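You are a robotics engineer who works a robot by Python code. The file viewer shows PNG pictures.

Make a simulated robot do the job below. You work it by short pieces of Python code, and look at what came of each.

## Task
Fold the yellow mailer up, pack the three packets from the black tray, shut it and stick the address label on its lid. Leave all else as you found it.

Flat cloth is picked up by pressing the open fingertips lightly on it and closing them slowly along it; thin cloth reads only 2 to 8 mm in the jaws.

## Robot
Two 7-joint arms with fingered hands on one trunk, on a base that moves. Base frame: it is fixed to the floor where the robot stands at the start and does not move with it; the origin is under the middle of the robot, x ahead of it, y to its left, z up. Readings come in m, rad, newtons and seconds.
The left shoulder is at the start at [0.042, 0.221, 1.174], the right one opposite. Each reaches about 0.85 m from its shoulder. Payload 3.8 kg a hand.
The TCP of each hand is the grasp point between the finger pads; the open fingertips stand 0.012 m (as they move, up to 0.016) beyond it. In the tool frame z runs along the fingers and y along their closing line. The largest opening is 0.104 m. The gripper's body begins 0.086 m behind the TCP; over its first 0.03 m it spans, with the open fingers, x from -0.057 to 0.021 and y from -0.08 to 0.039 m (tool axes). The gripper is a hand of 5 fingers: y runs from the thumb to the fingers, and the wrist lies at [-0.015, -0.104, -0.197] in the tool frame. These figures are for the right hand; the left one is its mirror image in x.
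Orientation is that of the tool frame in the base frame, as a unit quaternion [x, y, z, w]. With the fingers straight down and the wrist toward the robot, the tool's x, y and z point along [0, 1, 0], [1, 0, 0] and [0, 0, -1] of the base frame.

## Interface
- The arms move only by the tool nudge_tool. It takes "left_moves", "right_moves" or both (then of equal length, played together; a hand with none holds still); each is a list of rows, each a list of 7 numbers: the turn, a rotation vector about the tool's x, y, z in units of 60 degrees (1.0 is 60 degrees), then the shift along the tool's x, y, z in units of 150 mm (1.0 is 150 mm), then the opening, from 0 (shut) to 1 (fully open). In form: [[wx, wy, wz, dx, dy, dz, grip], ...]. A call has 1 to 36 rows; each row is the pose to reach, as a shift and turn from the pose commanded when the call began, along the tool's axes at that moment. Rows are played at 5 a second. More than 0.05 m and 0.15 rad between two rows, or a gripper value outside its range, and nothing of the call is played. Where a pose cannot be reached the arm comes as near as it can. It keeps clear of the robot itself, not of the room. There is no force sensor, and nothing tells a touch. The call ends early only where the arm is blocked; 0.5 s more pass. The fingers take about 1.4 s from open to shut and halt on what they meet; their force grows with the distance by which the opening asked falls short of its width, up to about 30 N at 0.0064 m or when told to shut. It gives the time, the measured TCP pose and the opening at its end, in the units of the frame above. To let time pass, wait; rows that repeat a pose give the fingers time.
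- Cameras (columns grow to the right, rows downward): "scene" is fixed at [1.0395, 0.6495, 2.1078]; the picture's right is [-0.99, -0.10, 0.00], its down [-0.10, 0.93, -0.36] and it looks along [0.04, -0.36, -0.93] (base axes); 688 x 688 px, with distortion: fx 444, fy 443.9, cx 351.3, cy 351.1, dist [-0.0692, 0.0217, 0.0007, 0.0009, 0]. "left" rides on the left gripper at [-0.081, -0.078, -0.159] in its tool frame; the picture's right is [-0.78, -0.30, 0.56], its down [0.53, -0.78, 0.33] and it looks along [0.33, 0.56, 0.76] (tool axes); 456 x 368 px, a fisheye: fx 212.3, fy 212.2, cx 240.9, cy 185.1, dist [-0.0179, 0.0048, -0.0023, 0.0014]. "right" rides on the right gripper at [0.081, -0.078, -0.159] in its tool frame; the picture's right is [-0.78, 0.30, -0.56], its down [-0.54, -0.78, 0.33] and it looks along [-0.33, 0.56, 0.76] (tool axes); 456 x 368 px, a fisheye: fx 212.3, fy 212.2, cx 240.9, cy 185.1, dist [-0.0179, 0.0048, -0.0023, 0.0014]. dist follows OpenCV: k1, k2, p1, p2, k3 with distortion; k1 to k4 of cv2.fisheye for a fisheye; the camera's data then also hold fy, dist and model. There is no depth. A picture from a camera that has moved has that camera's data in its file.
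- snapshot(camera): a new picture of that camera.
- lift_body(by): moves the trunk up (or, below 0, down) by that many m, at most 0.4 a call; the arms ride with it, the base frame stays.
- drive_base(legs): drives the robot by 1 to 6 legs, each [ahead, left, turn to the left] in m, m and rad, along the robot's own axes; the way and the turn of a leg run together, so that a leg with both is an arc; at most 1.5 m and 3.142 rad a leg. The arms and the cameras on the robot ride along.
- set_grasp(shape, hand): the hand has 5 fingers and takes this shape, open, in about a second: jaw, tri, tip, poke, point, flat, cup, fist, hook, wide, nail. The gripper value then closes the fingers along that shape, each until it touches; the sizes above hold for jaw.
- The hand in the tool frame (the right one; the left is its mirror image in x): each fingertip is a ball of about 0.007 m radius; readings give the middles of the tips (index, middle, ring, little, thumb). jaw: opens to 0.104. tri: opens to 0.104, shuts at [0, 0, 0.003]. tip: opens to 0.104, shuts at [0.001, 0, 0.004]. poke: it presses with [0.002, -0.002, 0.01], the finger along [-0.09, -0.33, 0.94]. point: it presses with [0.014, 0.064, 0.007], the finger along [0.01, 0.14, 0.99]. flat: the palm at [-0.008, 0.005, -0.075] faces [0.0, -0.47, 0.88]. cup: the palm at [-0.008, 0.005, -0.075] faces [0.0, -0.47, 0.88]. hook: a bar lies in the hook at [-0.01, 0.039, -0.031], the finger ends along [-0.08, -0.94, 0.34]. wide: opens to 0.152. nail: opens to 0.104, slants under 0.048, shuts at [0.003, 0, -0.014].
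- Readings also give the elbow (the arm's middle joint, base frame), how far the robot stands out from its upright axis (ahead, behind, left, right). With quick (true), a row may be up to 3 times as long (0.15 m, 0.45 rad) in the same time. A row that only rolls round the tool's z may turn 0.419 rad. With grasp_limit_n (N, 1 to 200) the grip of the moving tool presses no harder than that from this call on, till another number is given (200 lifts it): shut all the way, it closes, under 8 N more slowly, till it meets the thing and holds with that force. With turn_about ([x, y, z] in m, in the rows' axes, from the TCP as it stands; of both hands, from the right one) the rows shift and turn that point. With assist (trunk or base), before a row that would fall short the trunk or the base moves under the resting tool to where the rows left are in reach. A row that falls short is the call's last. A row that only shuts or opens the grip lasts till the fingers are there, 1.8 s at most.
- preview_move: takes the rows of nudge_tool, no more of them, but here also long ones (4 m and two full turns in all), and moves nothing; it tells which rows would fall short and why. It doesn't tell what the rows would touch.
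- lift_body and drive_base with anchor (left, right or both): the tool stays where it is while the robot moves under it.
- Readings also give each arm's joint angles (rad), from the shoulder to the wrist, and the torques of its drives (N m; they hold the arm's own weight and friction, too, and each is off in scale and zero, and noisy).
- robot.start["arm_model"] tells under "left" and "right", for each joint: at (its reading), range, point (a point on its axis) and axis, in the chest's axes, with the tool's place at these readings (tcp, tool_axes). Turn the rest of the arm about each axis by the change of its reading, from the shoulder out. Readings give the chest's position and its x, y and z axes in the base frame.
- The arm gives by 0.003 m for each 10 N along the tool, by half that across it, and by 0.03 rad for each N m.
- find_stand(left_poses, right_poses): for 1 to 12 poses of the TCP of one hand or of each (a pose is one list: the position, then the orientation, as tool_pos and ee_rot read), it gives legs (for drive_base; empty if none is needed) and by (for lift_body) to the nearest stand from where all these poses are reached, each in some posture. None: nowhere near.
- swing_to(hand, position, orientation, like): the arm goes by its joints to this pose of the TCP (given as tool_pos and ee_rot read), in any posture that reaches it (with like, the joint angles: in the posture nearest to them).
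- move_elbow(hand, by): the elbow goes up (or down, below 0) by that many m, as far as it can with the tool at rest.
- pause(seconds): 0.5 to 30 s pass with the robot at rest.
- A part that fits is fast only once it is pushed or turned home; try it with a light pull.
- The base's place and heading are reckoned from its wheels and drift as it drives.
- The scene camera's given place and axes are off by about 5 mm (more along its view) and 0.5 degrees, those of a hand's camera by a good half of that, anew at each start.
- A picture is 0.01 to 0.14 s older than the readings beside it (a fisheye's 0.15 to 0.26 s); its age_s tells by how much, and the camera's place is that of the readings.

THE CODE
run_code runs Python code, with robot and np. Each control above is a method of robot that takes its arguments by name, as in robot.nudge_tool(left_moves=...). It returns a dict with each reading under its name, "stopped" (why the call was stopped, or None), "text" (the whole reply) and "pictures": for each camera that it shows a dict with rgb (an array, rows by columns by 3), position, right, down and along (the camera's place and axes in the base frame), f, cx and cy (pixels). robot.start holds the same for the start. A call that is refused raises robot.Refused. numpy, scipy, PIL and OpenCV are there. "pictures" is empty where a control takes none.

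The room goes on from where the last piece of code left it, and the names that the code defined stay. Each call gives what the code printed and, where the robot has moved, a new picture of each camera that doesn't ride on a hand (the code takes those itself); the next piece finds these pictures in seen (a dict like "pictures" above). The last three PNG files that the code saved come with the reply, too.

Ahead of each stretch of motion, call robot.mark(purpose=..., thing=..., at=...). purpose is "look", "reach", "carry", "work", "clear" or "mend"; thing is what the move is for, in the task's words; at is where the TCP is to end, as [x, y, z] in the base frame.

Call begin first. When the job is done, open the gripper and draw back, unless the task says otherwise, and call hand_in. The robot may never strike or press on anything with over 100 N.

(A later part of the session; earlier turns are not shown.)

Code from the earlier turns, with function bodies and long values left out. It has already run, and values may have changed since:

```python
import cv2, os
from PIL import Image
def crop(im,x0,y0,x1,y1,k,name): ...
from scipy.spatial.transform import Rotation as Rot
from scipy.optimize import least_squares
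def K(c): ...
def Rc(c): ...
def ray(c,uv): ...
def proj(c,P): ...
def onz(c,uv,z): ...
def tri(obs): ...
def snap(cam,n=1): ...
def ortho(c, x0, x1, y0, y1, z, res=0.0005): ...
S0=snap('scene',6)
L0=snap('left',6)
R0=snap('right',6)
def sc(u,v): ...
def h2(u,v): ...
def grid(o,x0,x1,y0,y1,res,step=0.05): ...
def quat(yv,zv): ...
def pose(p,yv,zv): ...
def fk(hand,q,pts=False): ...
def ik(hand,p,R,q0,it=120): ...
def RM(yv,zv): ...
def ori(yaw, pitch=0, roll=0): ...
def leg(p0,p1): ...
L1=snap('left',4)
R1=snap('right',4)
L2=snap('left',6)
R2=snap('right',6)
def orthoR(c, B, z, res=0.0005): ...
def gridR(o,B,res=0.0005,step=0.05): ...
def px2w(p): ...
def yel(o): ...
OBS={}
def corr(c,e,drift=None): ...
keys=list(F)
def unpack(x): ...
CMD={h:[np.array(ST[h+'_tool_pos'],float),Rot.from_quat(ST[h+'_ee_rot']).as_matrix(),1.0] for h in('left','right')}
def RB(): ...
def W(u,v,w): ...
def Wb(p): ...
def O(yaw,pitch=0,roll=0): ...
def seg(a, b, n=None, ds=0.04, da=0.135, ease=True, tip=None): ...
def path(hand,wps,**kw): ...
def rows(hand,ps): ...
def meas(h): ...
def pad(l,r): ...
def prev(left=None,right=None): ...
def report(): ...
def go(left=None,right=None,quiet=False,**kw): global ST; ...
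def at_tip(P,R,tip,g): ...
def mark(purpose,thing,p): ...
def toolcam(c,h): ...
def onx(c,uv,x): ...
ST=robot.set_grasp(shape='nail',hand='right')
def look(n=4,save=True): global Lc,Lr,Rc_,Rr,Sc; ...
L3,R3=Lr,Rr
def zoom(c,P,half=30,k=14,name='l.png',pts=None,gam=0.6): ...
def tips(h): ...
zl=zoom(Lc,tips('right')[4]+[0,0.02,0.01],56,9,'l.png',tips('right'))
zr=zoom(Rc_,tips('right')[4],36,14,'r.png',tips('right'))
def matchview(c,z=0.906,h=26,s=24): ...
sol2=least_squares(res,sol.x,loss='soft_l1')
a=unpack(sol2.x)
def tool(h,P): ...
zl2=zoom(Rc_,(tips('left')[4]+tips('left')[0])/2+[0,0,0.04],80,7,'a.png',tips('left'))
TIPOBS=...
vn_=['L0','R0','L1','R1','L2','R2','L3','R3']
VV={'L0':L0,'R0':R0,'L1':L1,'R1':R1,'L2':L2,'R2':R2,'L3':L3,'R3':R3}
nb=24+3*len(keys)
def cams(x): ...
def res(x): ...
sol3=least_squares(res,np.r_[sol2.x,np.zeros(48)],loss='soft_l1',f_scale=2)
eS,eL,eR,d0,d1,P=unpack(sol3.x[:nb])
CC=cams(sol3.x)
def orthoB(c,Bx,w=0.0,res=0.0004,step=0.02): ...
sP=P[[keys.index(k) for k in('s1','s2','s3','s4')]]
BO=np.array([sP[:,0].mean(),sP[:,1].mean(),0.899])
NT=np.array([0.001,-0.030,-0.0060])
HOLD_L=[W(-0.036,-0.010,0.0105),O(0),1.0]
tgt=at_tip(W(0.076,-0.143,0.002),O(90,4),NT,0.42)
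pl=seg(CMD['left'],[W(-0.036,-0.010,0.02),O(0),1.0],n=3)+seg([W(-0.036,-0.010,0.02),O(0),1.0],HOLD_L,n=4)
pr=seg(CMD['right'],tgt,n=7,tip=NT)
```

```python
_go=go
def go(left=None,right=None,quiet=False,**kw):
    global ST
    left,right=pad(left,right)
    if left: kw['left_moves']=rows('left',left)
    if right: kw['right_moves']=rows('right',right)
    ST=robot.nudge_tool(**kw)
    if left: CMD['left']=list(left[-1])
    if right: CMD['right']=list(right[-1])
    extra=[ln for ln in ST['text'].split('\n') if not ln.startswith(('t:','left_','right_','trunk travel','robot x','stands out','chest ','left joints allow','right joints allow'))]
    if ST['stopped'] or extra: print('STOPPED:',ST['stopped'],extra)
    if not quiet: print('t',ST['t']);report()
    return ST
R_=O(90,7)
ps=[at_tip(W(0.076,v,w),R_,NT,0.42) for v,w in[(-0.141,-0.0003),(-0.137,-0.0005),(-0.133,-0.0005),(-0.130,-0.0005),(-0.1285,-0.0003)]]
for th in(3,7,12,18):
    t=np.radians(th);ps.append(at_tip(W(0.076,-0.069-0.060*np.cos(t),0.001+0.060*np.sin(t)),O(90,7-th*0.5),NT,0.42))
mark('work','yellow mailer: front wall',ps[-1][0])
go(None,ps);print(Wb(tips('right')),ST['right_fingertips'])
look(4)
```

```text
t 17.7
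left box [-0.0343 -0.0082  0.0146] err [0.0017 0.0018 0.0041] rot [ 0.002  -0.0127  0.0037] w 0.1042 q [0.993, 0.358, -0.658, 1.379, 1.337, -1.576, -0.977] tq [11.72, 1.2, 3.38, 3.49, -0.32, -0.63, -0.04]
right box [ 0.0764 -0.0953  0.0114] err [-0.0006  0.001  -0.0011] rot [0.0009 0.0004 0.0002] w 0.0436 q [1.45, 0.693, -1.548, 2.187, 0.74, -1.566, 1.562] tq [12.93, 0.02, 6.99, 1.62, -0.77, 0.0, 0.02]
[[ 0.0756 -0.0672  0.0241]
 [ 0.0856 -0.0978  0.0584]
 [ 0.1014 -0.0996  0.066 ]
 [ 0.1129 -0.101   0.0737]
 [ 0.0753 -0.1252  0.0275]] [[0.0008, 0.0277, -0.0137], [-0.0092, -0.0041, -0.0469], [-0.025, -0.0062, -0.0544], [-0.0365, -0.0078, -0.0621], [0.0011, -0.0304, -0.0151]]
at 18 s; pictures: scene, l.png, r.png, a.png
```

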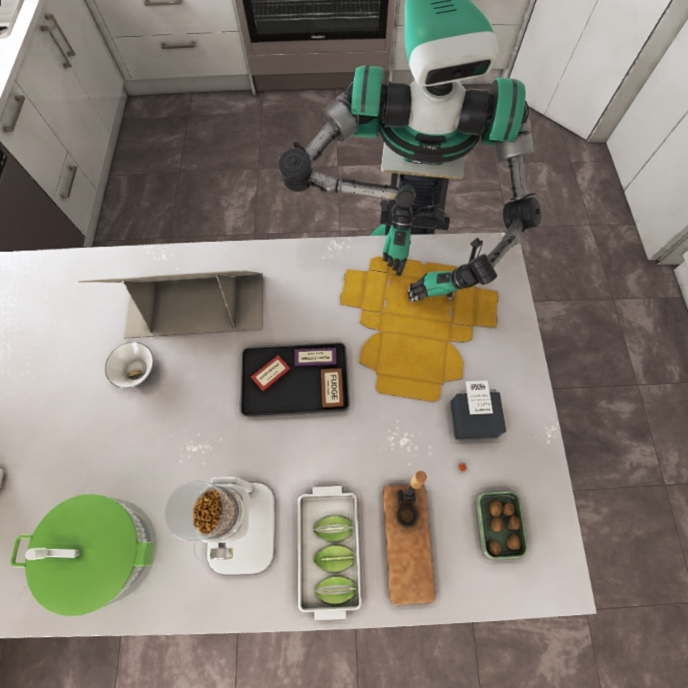

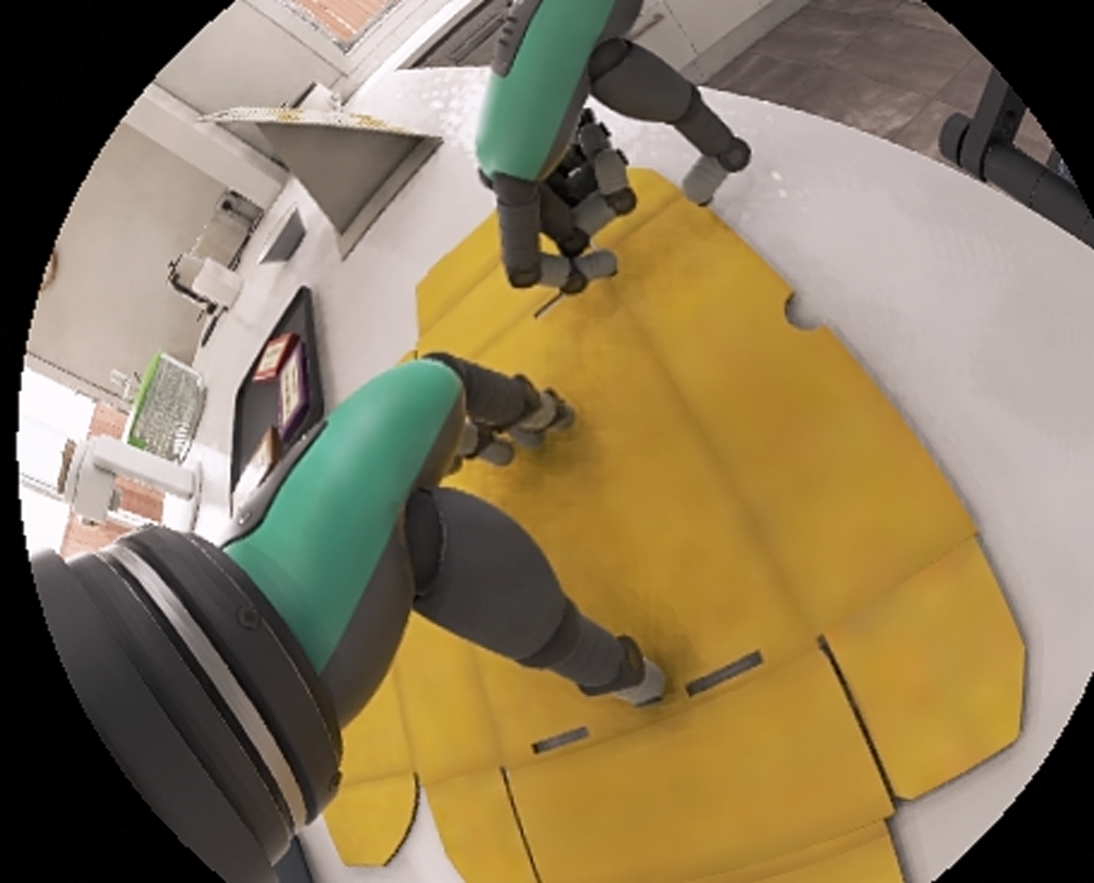

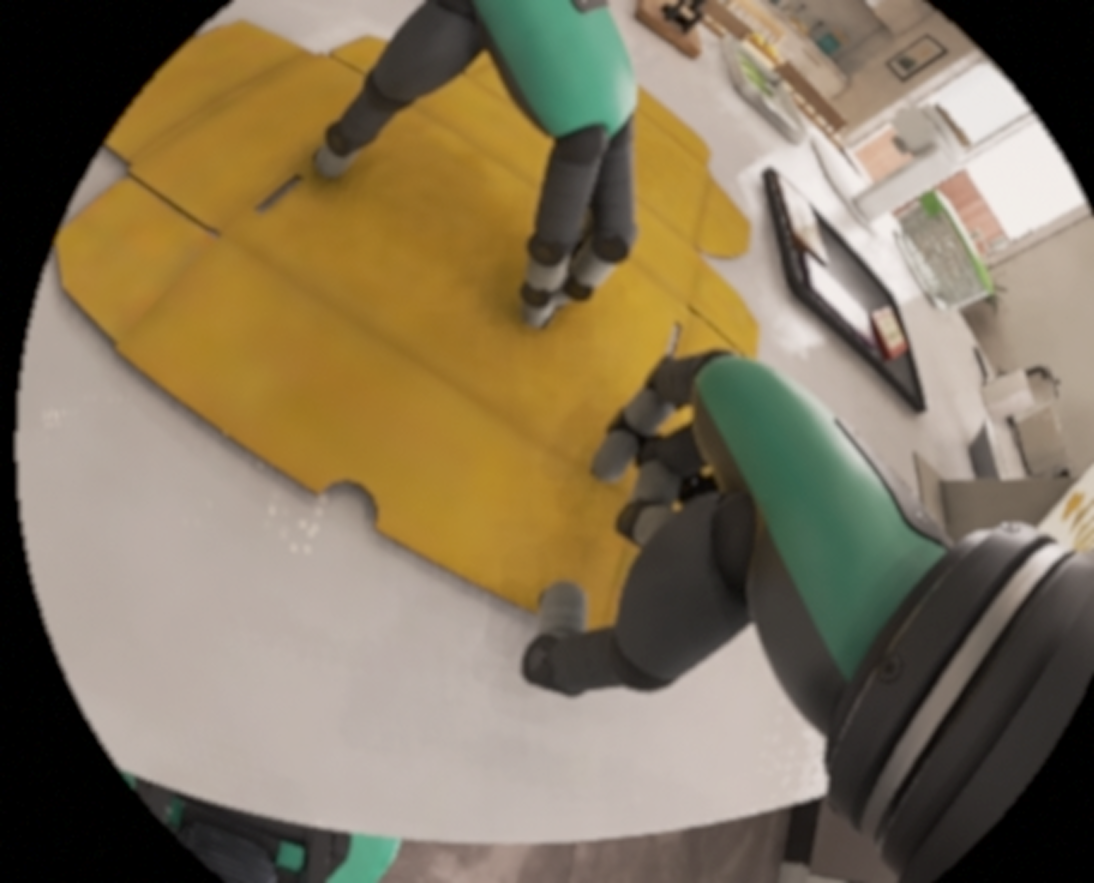

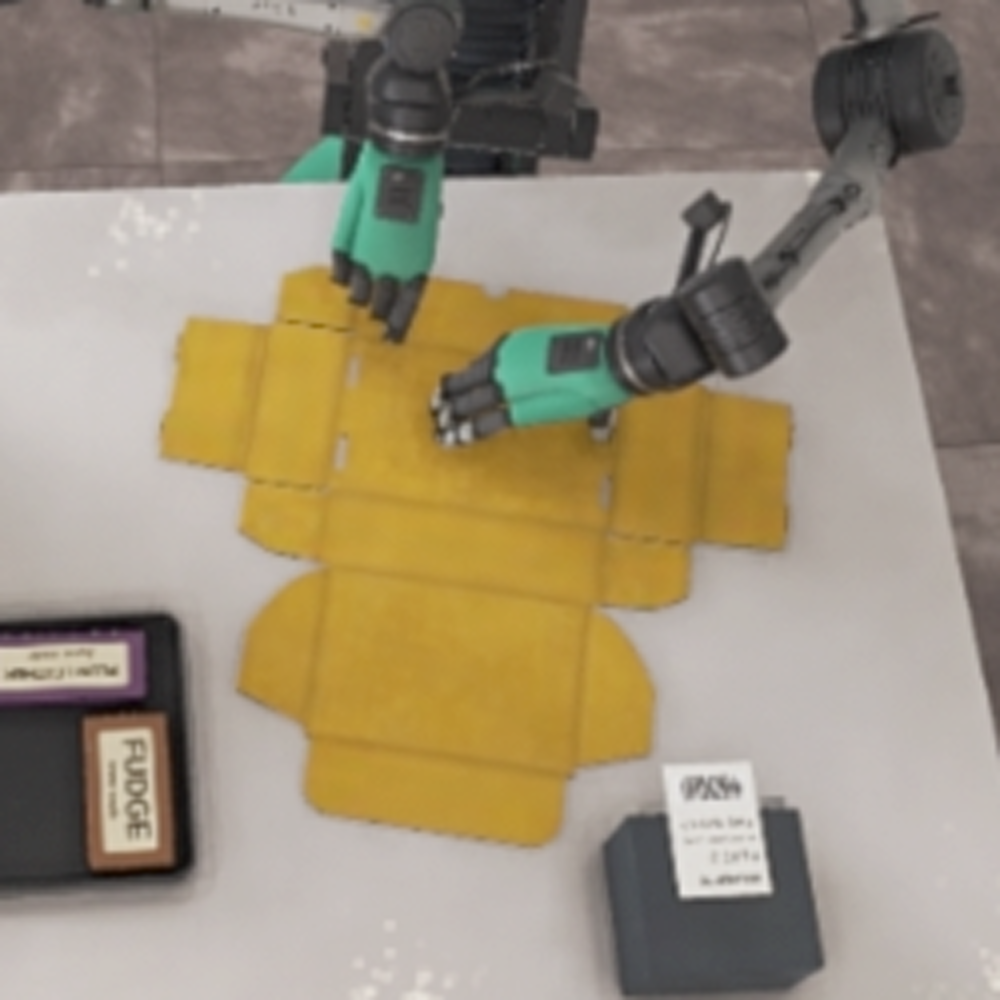

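```python
Image.fromarray(orthoB(Lc,(-0.2,0.26,-0.16,0.16),0.002)).save('l.png')
Image.fromarray(orthoB(Rc_,(-0.26,0.2,-0.16,0.16),0.002)).save('r.png')
zr=zoom(Rc_,W(0.02,-0.128,0.002),60,9,'a.png')
```

```text
a.png origin 101 166 k 9
at 18 s; pictures: l.png, r.png, a.png
```

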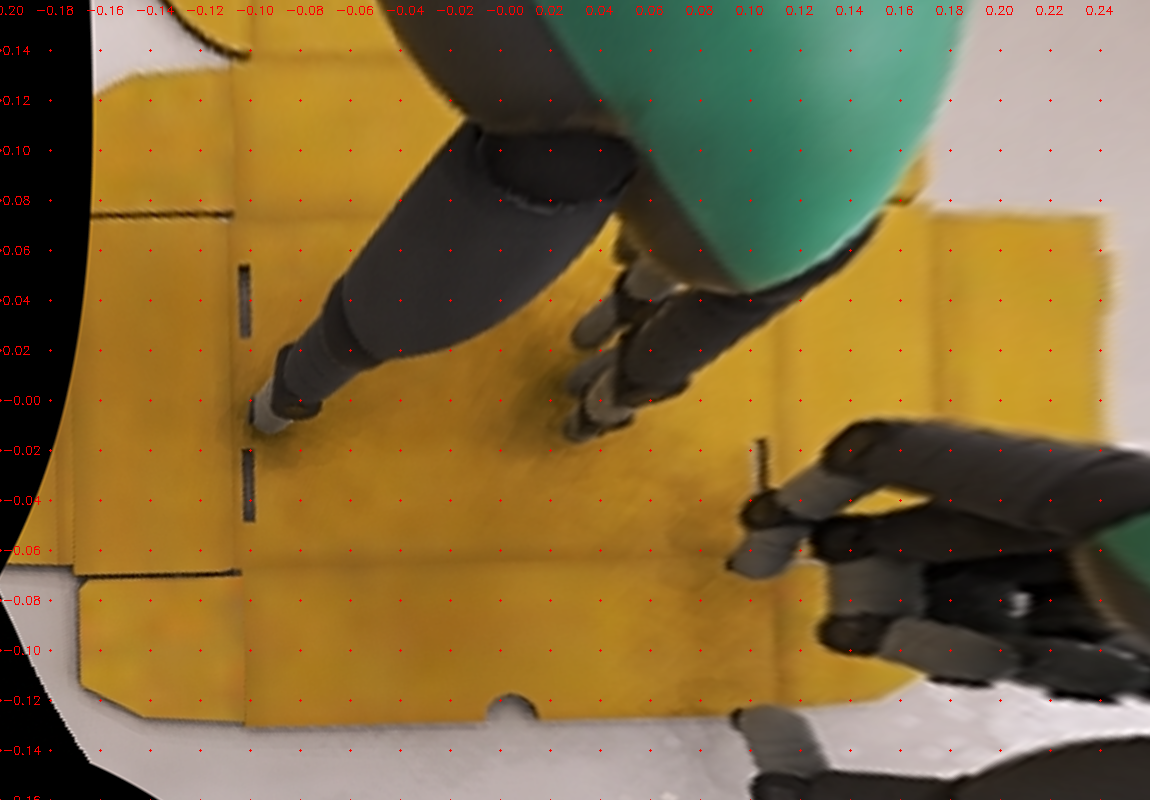

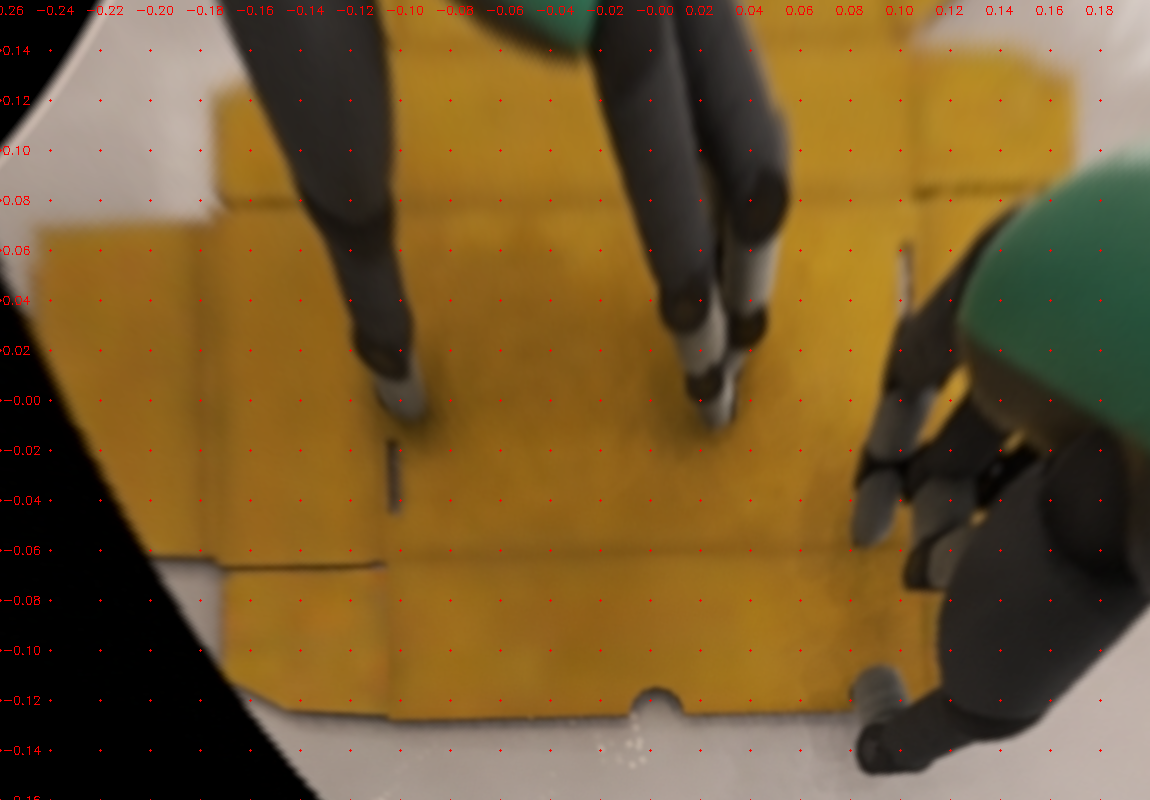

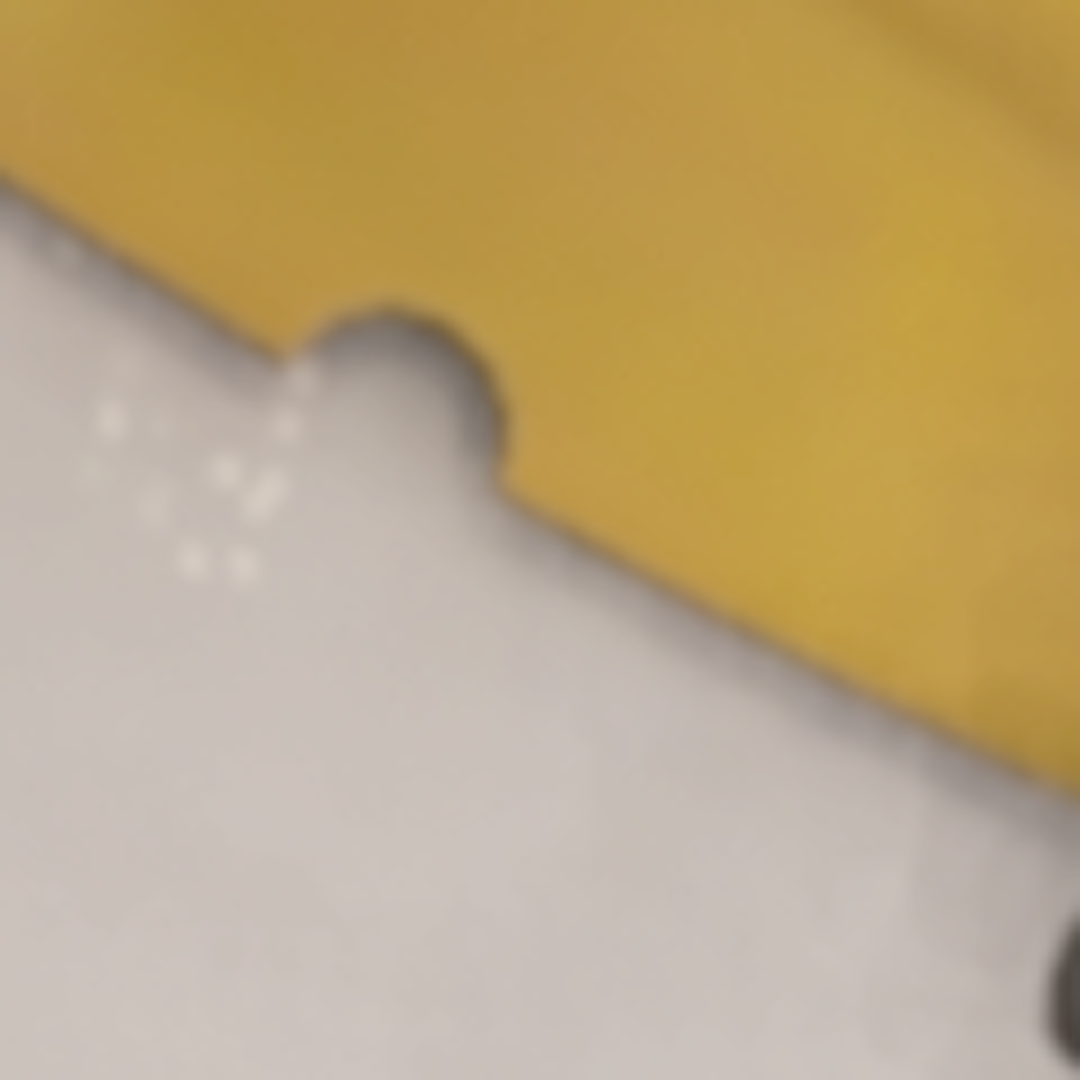

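```python
BO=BO+RB()@np.array([-0.0005,0.0058,0.001]);BA_=-4.3
TH=np.array([-0.0007,-0.0593,0.0026])
def thumb_pose(u,v,w,yaw,pitch,g=1.0,roll=0): return at_tip(W(u,v,w),O(yaw,pitch,roll),TH,g)
a0=CMD['right']
p1=thumb_pose(0.076,-0.152,0.020,90,18);p2=thumb_pose(0.076,-0.146,0.0078,90,18)
pr=seg(a0,p1,n=6,ease=False)+seg(p1,p2,n=2)
def arc_ball(th,pre,e,R=0.064,r=0.0075):
    t=np.radians(th);e=np.radians(e)
    return -(R-pre)*np.cos(t)-r*np.cos(e), 0.001+(R-pre)*np.sin(t)+r*np.sin(e)
pr+=[thumb_pose(0.076,-0.141,0.0075,90,18),thumb_pose(0.076,-0.138,0.0075,90,18)]
for th,pre,e in[(5,2.2,22),(9,2.6,20),(15,3,16),(22,3.3,10),(30,3.5,3)]:
    dv,w=arc_ball(th,pre/1000,e);pr.append(thumb_pose(0.076,-0.069+dv,w,90,18))
hl=[CMD['left'][0]+[0,0,-0.002],CMD['left'][1],1.0]
pl=seg(CMD['left'],hl,n=3)
print([np.round(Wb(p+R@TH),4).tolist() for p,R,g in pr])
prev(pl,pr)
mark('mend','yellow mailer: front wall',pr[-1][0])
go(pl,pr);print(Wb(tips('right')),ST['right_fingertips'])
look(4)
```

```text
[[0.0752, -0.1616, 0.0124], [0.0754, -0.1601, 0.0138], [0.0755, -0.1583, 0.0153], [0.0757, -0.1564, 0.0168], [0.0758, -0.1543, 0.0184], [0.076, -0.152, 0.02], [0.076, -0.149, 0.0139], [0.076, -0.146, 0.0078], [0.076, -0.141, 0.0075], [0.076, -0.138, 0.0075], [0.076, -0.1375, 0.0092], [0.076, -0.1367, 0.0132], [0.076, -0.1351, 0.0189], [0.076, -0.1327, 0.025], [0.076, -0.1289, 0.0316]]
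every row is in reach
left fingertips at the last pose, as now bent (base frame): [[0.92, -0.044, 0.904], [0.925, -0.027, 0.903], [0.925, -0.01, 0.907], [0.924, 0.005, 0.926], [0.803, -0.027, 0.905]]
right fingertips at the last pose, as now bent (base frame): [[0.97, -0.076, 0.974], [0.977, -0.118, 0.995], [0.992, -0.125, 1.002], [1.003, -0.129, 1.008], [0.965, -0.133, 0.956]]
t 21.2
left box [-0.0332 -0.013   0.0138] err [0.0026 0.0021 0.0063] rot [ 0.0063 -0.0225  0.0051] w 0.0961 q [0.99, 0.36, -0.654, 1.384, 1.339, -1.571, -0.977] tq [9.97, 2.93, 2.31, 2.38, -0.96, -1.43, 0.0]
right box [ 0.0761 -0.0729  0.0515] err [ 0.0008  0.0004 -0.0009] rot [0.0013 0.0017 0.0004] w 0.0977 q [1.51, 0.707, -1.639, 2.286, 0.394, -1.6, 1.655] tq [13.38, -0.56, 7.04, 1.03, -0.87, 0.02, -0.11]
[[ 0.0753 -0.0187  0.0661]
 [ 0.0854 -0.0913  0.0948]
 [ 0.1012 -0.0957  0.1012]
 [ 0.1127 -0.0996  0.1081]
 [ 0.076  -0.1289  0.0323]] [[0.0008, 0.0561, 0.0029], [-0.0092, -0.0041, -0.0469], [-0.025, -0.0062, -0.0544], [-0.0365, -0.0078, -0.0621], [0.0001, -0.0592, 0.0009]]
at 22 s; pictures: scene, l.png, r.png, a.png
```

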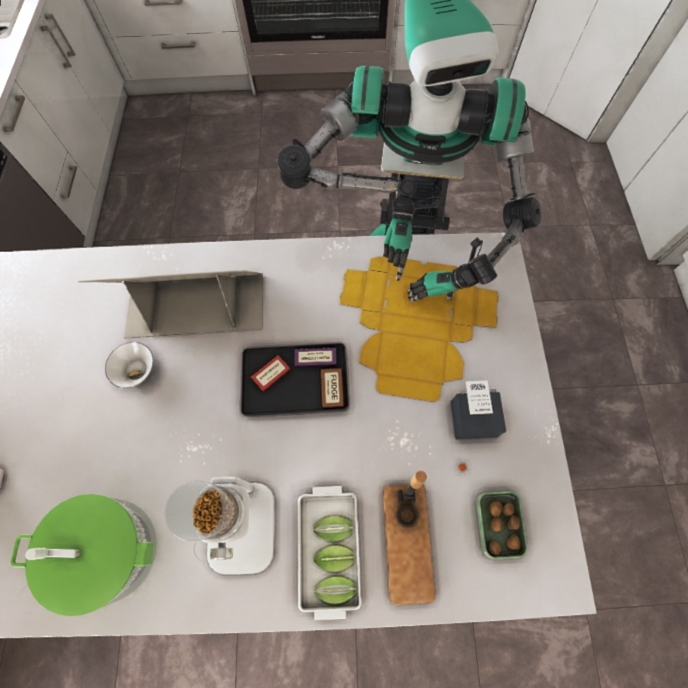

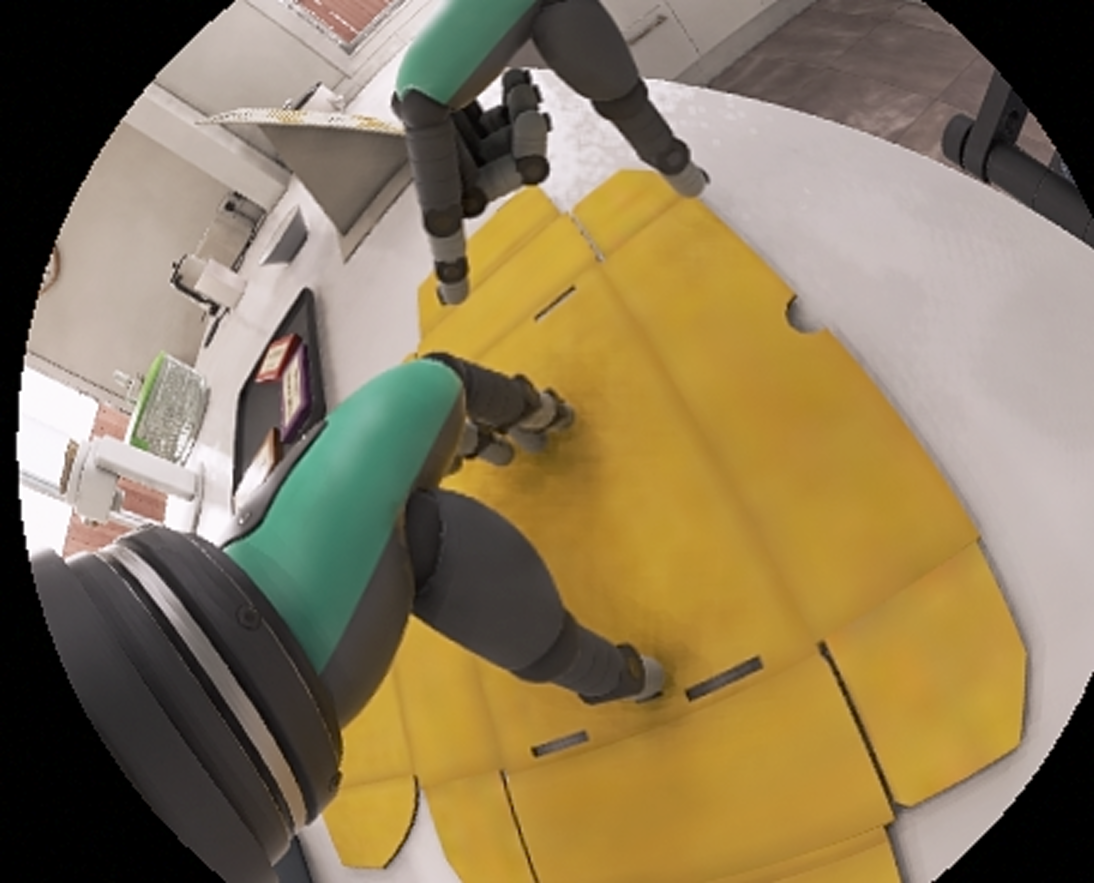

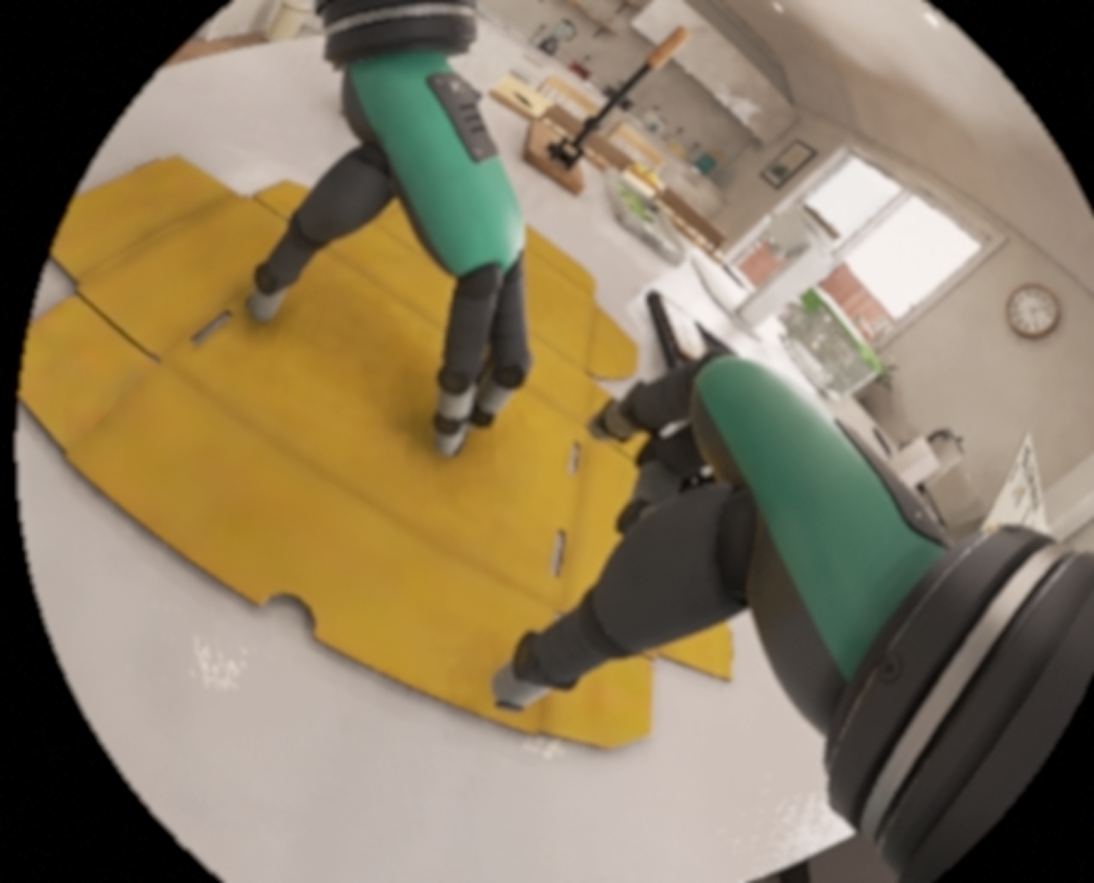

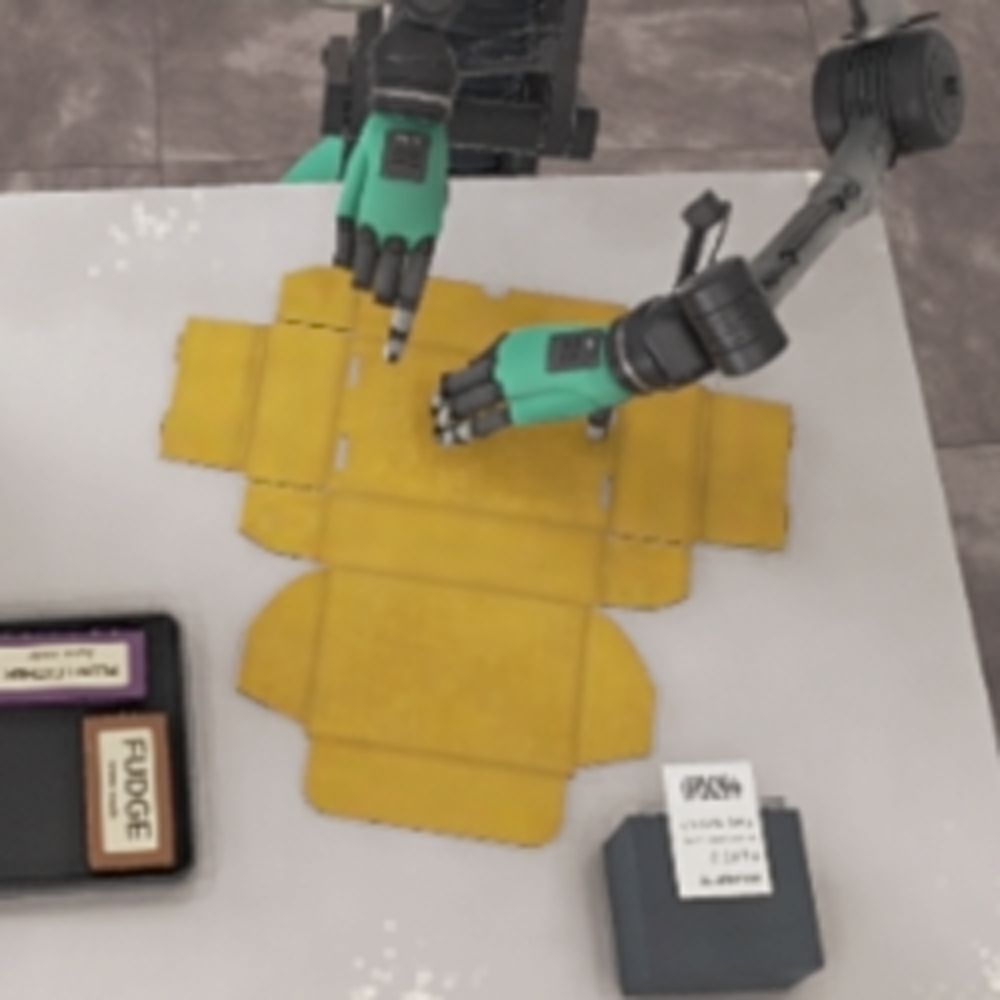

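```python
Image.fromarray(orthoB(Rc_,(-0.2,0.26,-0.16,0.16),0.002)).save('a.png')
p2=thumb_pose(0.076,-0.146,0.0085,90,14)
pr=[thumb_pose(0.076,-0.142,0.024,90,16),thumb_pose(0.076,-0.148,0.013,90,14),thumb_pose(0.076,-0.145,0.0078,90,14),thumb_pose(0.076,-0.140,0.0075,90,14),thumb_pose(0.076,-0.1355,0.0075,90,14)]
mark('mend','yellow mailer: front wall',pr[-1][0])
go(None,pr);print(Wb(tips('right')),ST['right_fingertips'])
look(4,False)
zoom(Lc,tips('right')[4],36,14,'l.png',tips('right'));zoom(Rc_,tips('right')[4],36,14,'r.png',tips('right'))
```

```text
t 23.9
left box [-0.033  -0.0143  0.0121] err [0.0028 0.0008 0.0046] rot [ 0.0076 -0.0182  0.0023] w 0.0933 q [0.99, 0.36, -0.656, 1.382, 1.339, -1.574, -0.979] tq [9.65, 2.54, 2.55, 1.8, -0.72, -0.9, -0.06]
right box [ 0.0751 -0.0783  0.0226] err [-0.0002  0.0003 -0.0018] rot [-0.0055 -0.0009 -0.0016] w 0.0977 q [1.459, 0.7, -1.644, 2.246, 0.415, -1.567, 1.646] tq [13.13, 0.02, 6.87, 1.23, -1.11, -0.14, -0.08]
[[ 0.0744 -0.0231  0.0331]
 [ 0.0842 -0.0934  0.0672]
 [ 0.1    -0.0972  0.074 ]
 [ 0.1115 -0.1006  0.0811]
 [ 0.0753 -0.1375  0.009 ]] [[0.0008, 0.0561, 0.0029], [-0.0092, -0.0041, -0.0469], [-0.025, -0.0062, -0.0544], [-0.0365, -0.0078, -0.0621], [-0.0003, -0.0608, -0.0008]]
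l.png origin 262 48 k 14
r.png origin 178 251 k 14
at 24 s; pictures: scene, a.png, l.png, r.png
```

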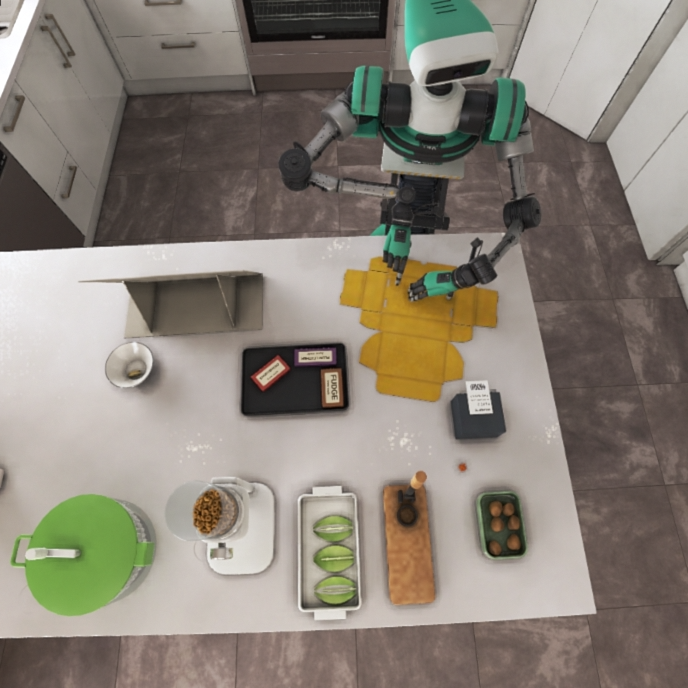

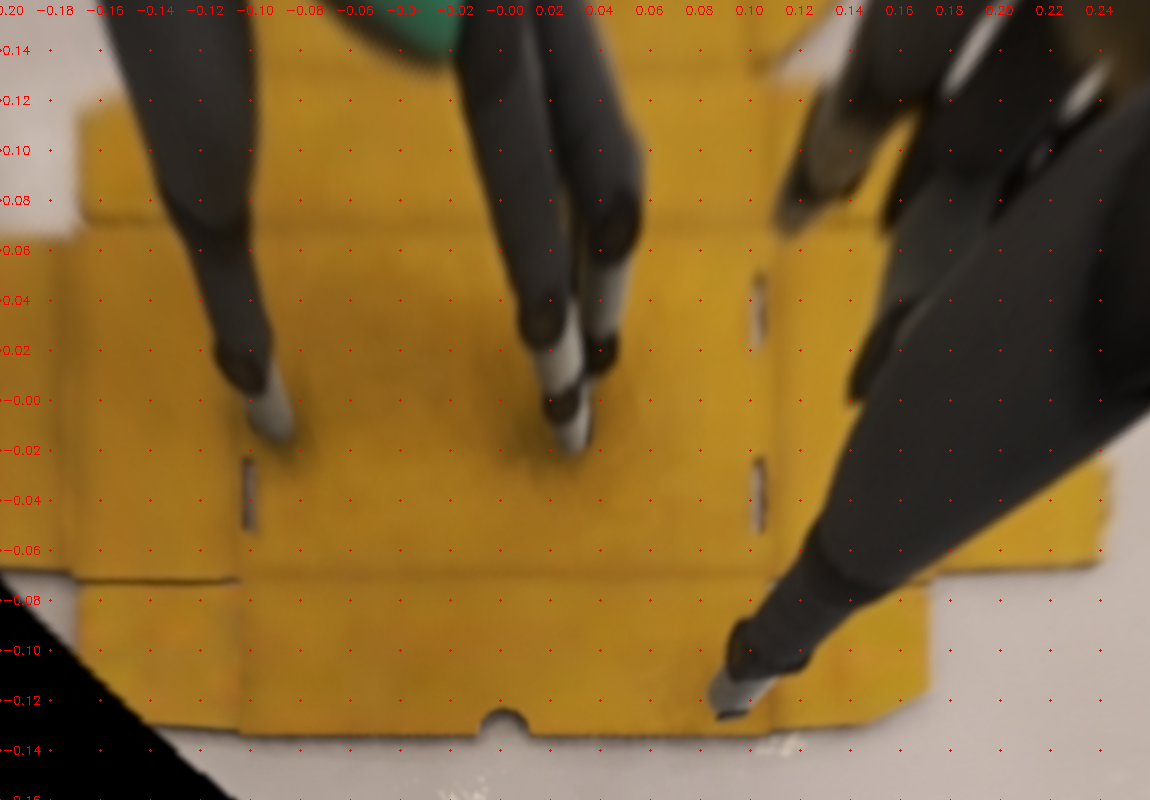

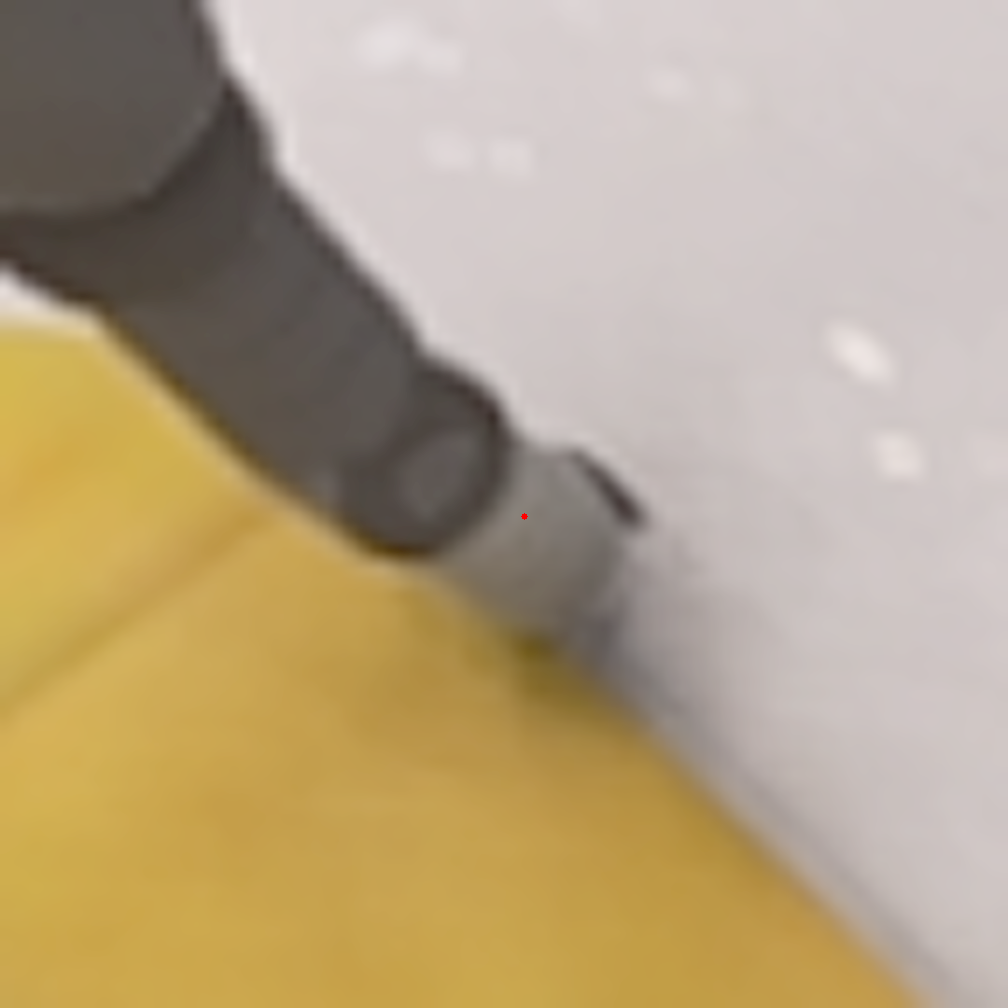

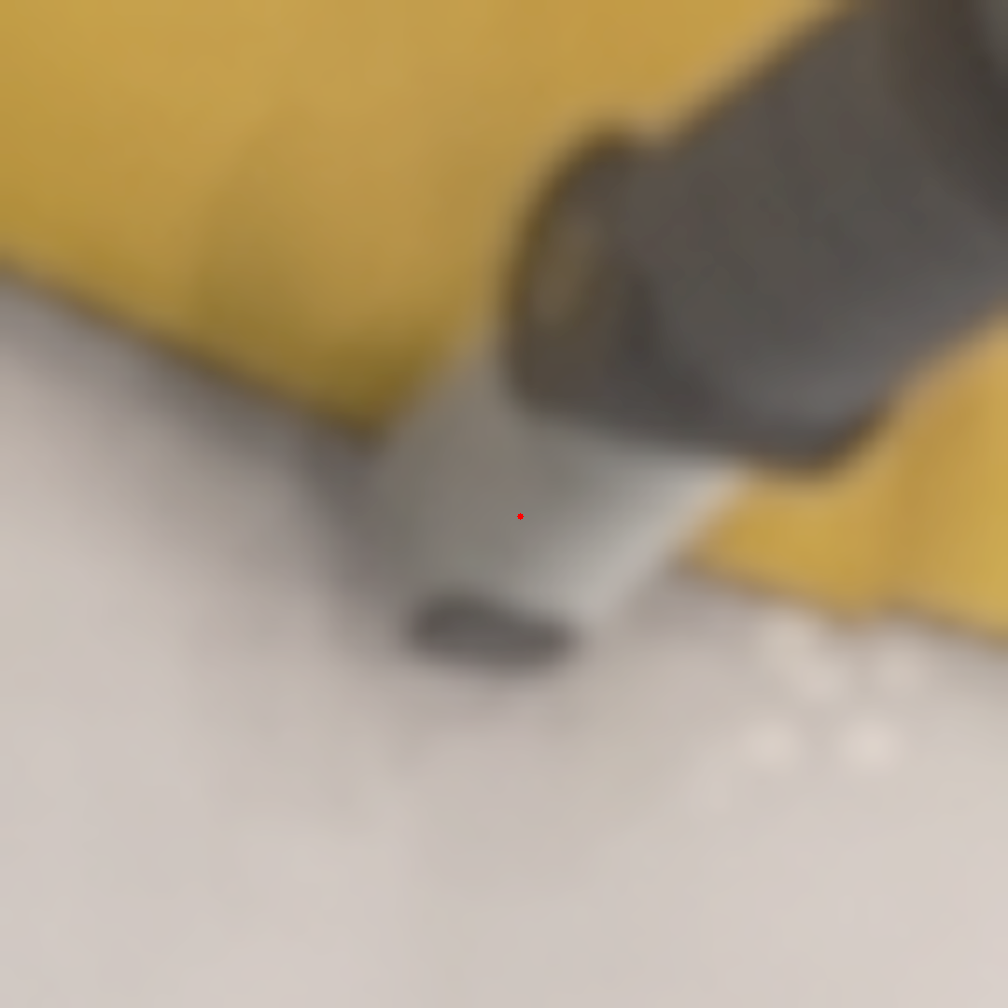

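```python
def edge_pts(c,xs,z=0.9):
    out=[]
    for x in xs:
        y0=-0.296+0.1425*(x-0.58);ys=np.arange(y0-0.03,y0+0.03,0.0005)
        uv=proj(c,np.c_[np.full(len(ys),x),ys,np.full(len(ys),z)]).astype(np.float32)
        g=cv2.remap(c['rgb'].mean(2).astype(np.float32),uv[None,:,0],uv[None,:,1],cv2.INTER_CUBIC)[0]
        d=np.gradient(g);out.append((x,ys[np.argmax(d)],d.max()))
    return np.array(out)
e=edge_pts(CC['S'],np.arange(0.62,1.5,0.04));pf=np.polyfit(e[:,0],e[:,1],1);print(pf,np.degrees(np.arctan(pf[0])),np.polyval(pf,0.9),np.std(e[:,1]-np.polyval(pf,e[:,0])))
e2=edge_pts(CC['R2'],np.arange(0.8,1.15,0.04));print(e2[:,1]-np.polyval(pf,e2[:,0]))
e3=edge_pts(CC['L3'],np.arange(0.9,1.2,0.04));print(e3[:,1]-np.polyval(pf,e3[:,0]))
print(ST['robot x, y, heading'],ST['chest position'],ST['stands out'],BO)
```

```text
[ 0.1302 -0.3783] 7.417649278379219 -0.26117667984189713 0.000633301092372281
[-0.0015 -0.002  -0.003  -0.0025 -0.0015 -0.0025 -0.002  -0.002  -0.002 ]
[ 0.0018  0.0013  0.0153  0.0018 -0.0043  0.0022  0.0407  0.0167]
[0.9098, -0.5659, 1.547] [0.9053, -0.5594, 1.1788] [0.602, 0.361, 0.385, 0.438] [ 0.8995 -0.0211  0.9   ]
at 24 s; pictures: none, as the robot has not moved
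```

```python
def moved(c,du,dv,dth,dz=0):
    D=Rot.from_euler('z',dth,degrees=True).as_matrix()
    return [BO+D@(c[0]-BO)+RB()@np.array([du,dv,dz]),D@c[1],c[2]]
tl_=moved(CMD['left'],0.035,-0.04,2.0,0.0015)
pl=[[CMD['left'][0]+[0,0,0.0015],CMD['left'][1],1.0]];pl+=seg(pl[0],tl_,n=6)
tr_=thumb_pose(0.13,-0.205,0.03,118,14)
pr=[thumb_pose(0.078,-0.15,0.014,92,14)];pr+=seg(pr[0],tr_,n=6,tip=TH)
prev(pl,pr)
mark('carry','yellow mailer',tl_[0])
go(pl,pr)
look(3)
Image.fromarray(orthoB(Sc,(-0.26,0.3,-0.26,0.34),0.002,0.0006)).save('a.png')
```

```text
right hand would fall short: row 6, 7 (row 6: joint 4 at its end (1 is at the shoulder); short by 0.017 m and 0.087 rad; the last pose is in reach with the trunk moved by 0.05 m; with assist the robot looks for a place from which the rows are in reach)
left fingertips at the last pose, as now bent (base frame): [[0.953, -0.086, 0.906], [0.955, -0.069, 0.905], [0.957, -0.052, 0.909], [0.955, -0.037, 0.928], [0.84, -0.074, 0.907]]
right fingertips at the last pose, as now bent (base frame): [[0.967, -0.133, 0.956], [1.005, -0.193, 0.991], [1.021, -0.191, 0.998], [1.032, -0.189, 1.004], [1.014, -0.237, 0.931]]
STOPPED: None ['right hand out of reach, approached as far as the arm can: row 6 (row 6: joint 4 at its end (1 is at the shoulder); short by 0.017 m and 0.087 rad)']
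t 28.6
left box [-0.004  -0.0513  0.0129] err [-0.0038  0.005   0.0039] rot [ 0.0064 -0.0167 -0.0015] w 0.1037 q [0.906, 0.377, -0.674, 1.583, 1.29, -1.545, -0.815] tq [9.91, 0.16, 1.96, 3.53, 0.34, -0.32, 0.01]
right box [ 0.0924 -0.1333  0.0412] err [-0.0103  0.0217 -0.0057] rot [-0.0033 -0.0008 -0.1346] w 0.0977 q [1.497, 1.004, -1.672, 2.51, 0.431, -1.255, 1.401] tq [10.65, -0.01, 6.2, 1.89, -0.82, 0.15, -0.04]
at 29 s; pictures: scene, l.png, r.png, a.png
```

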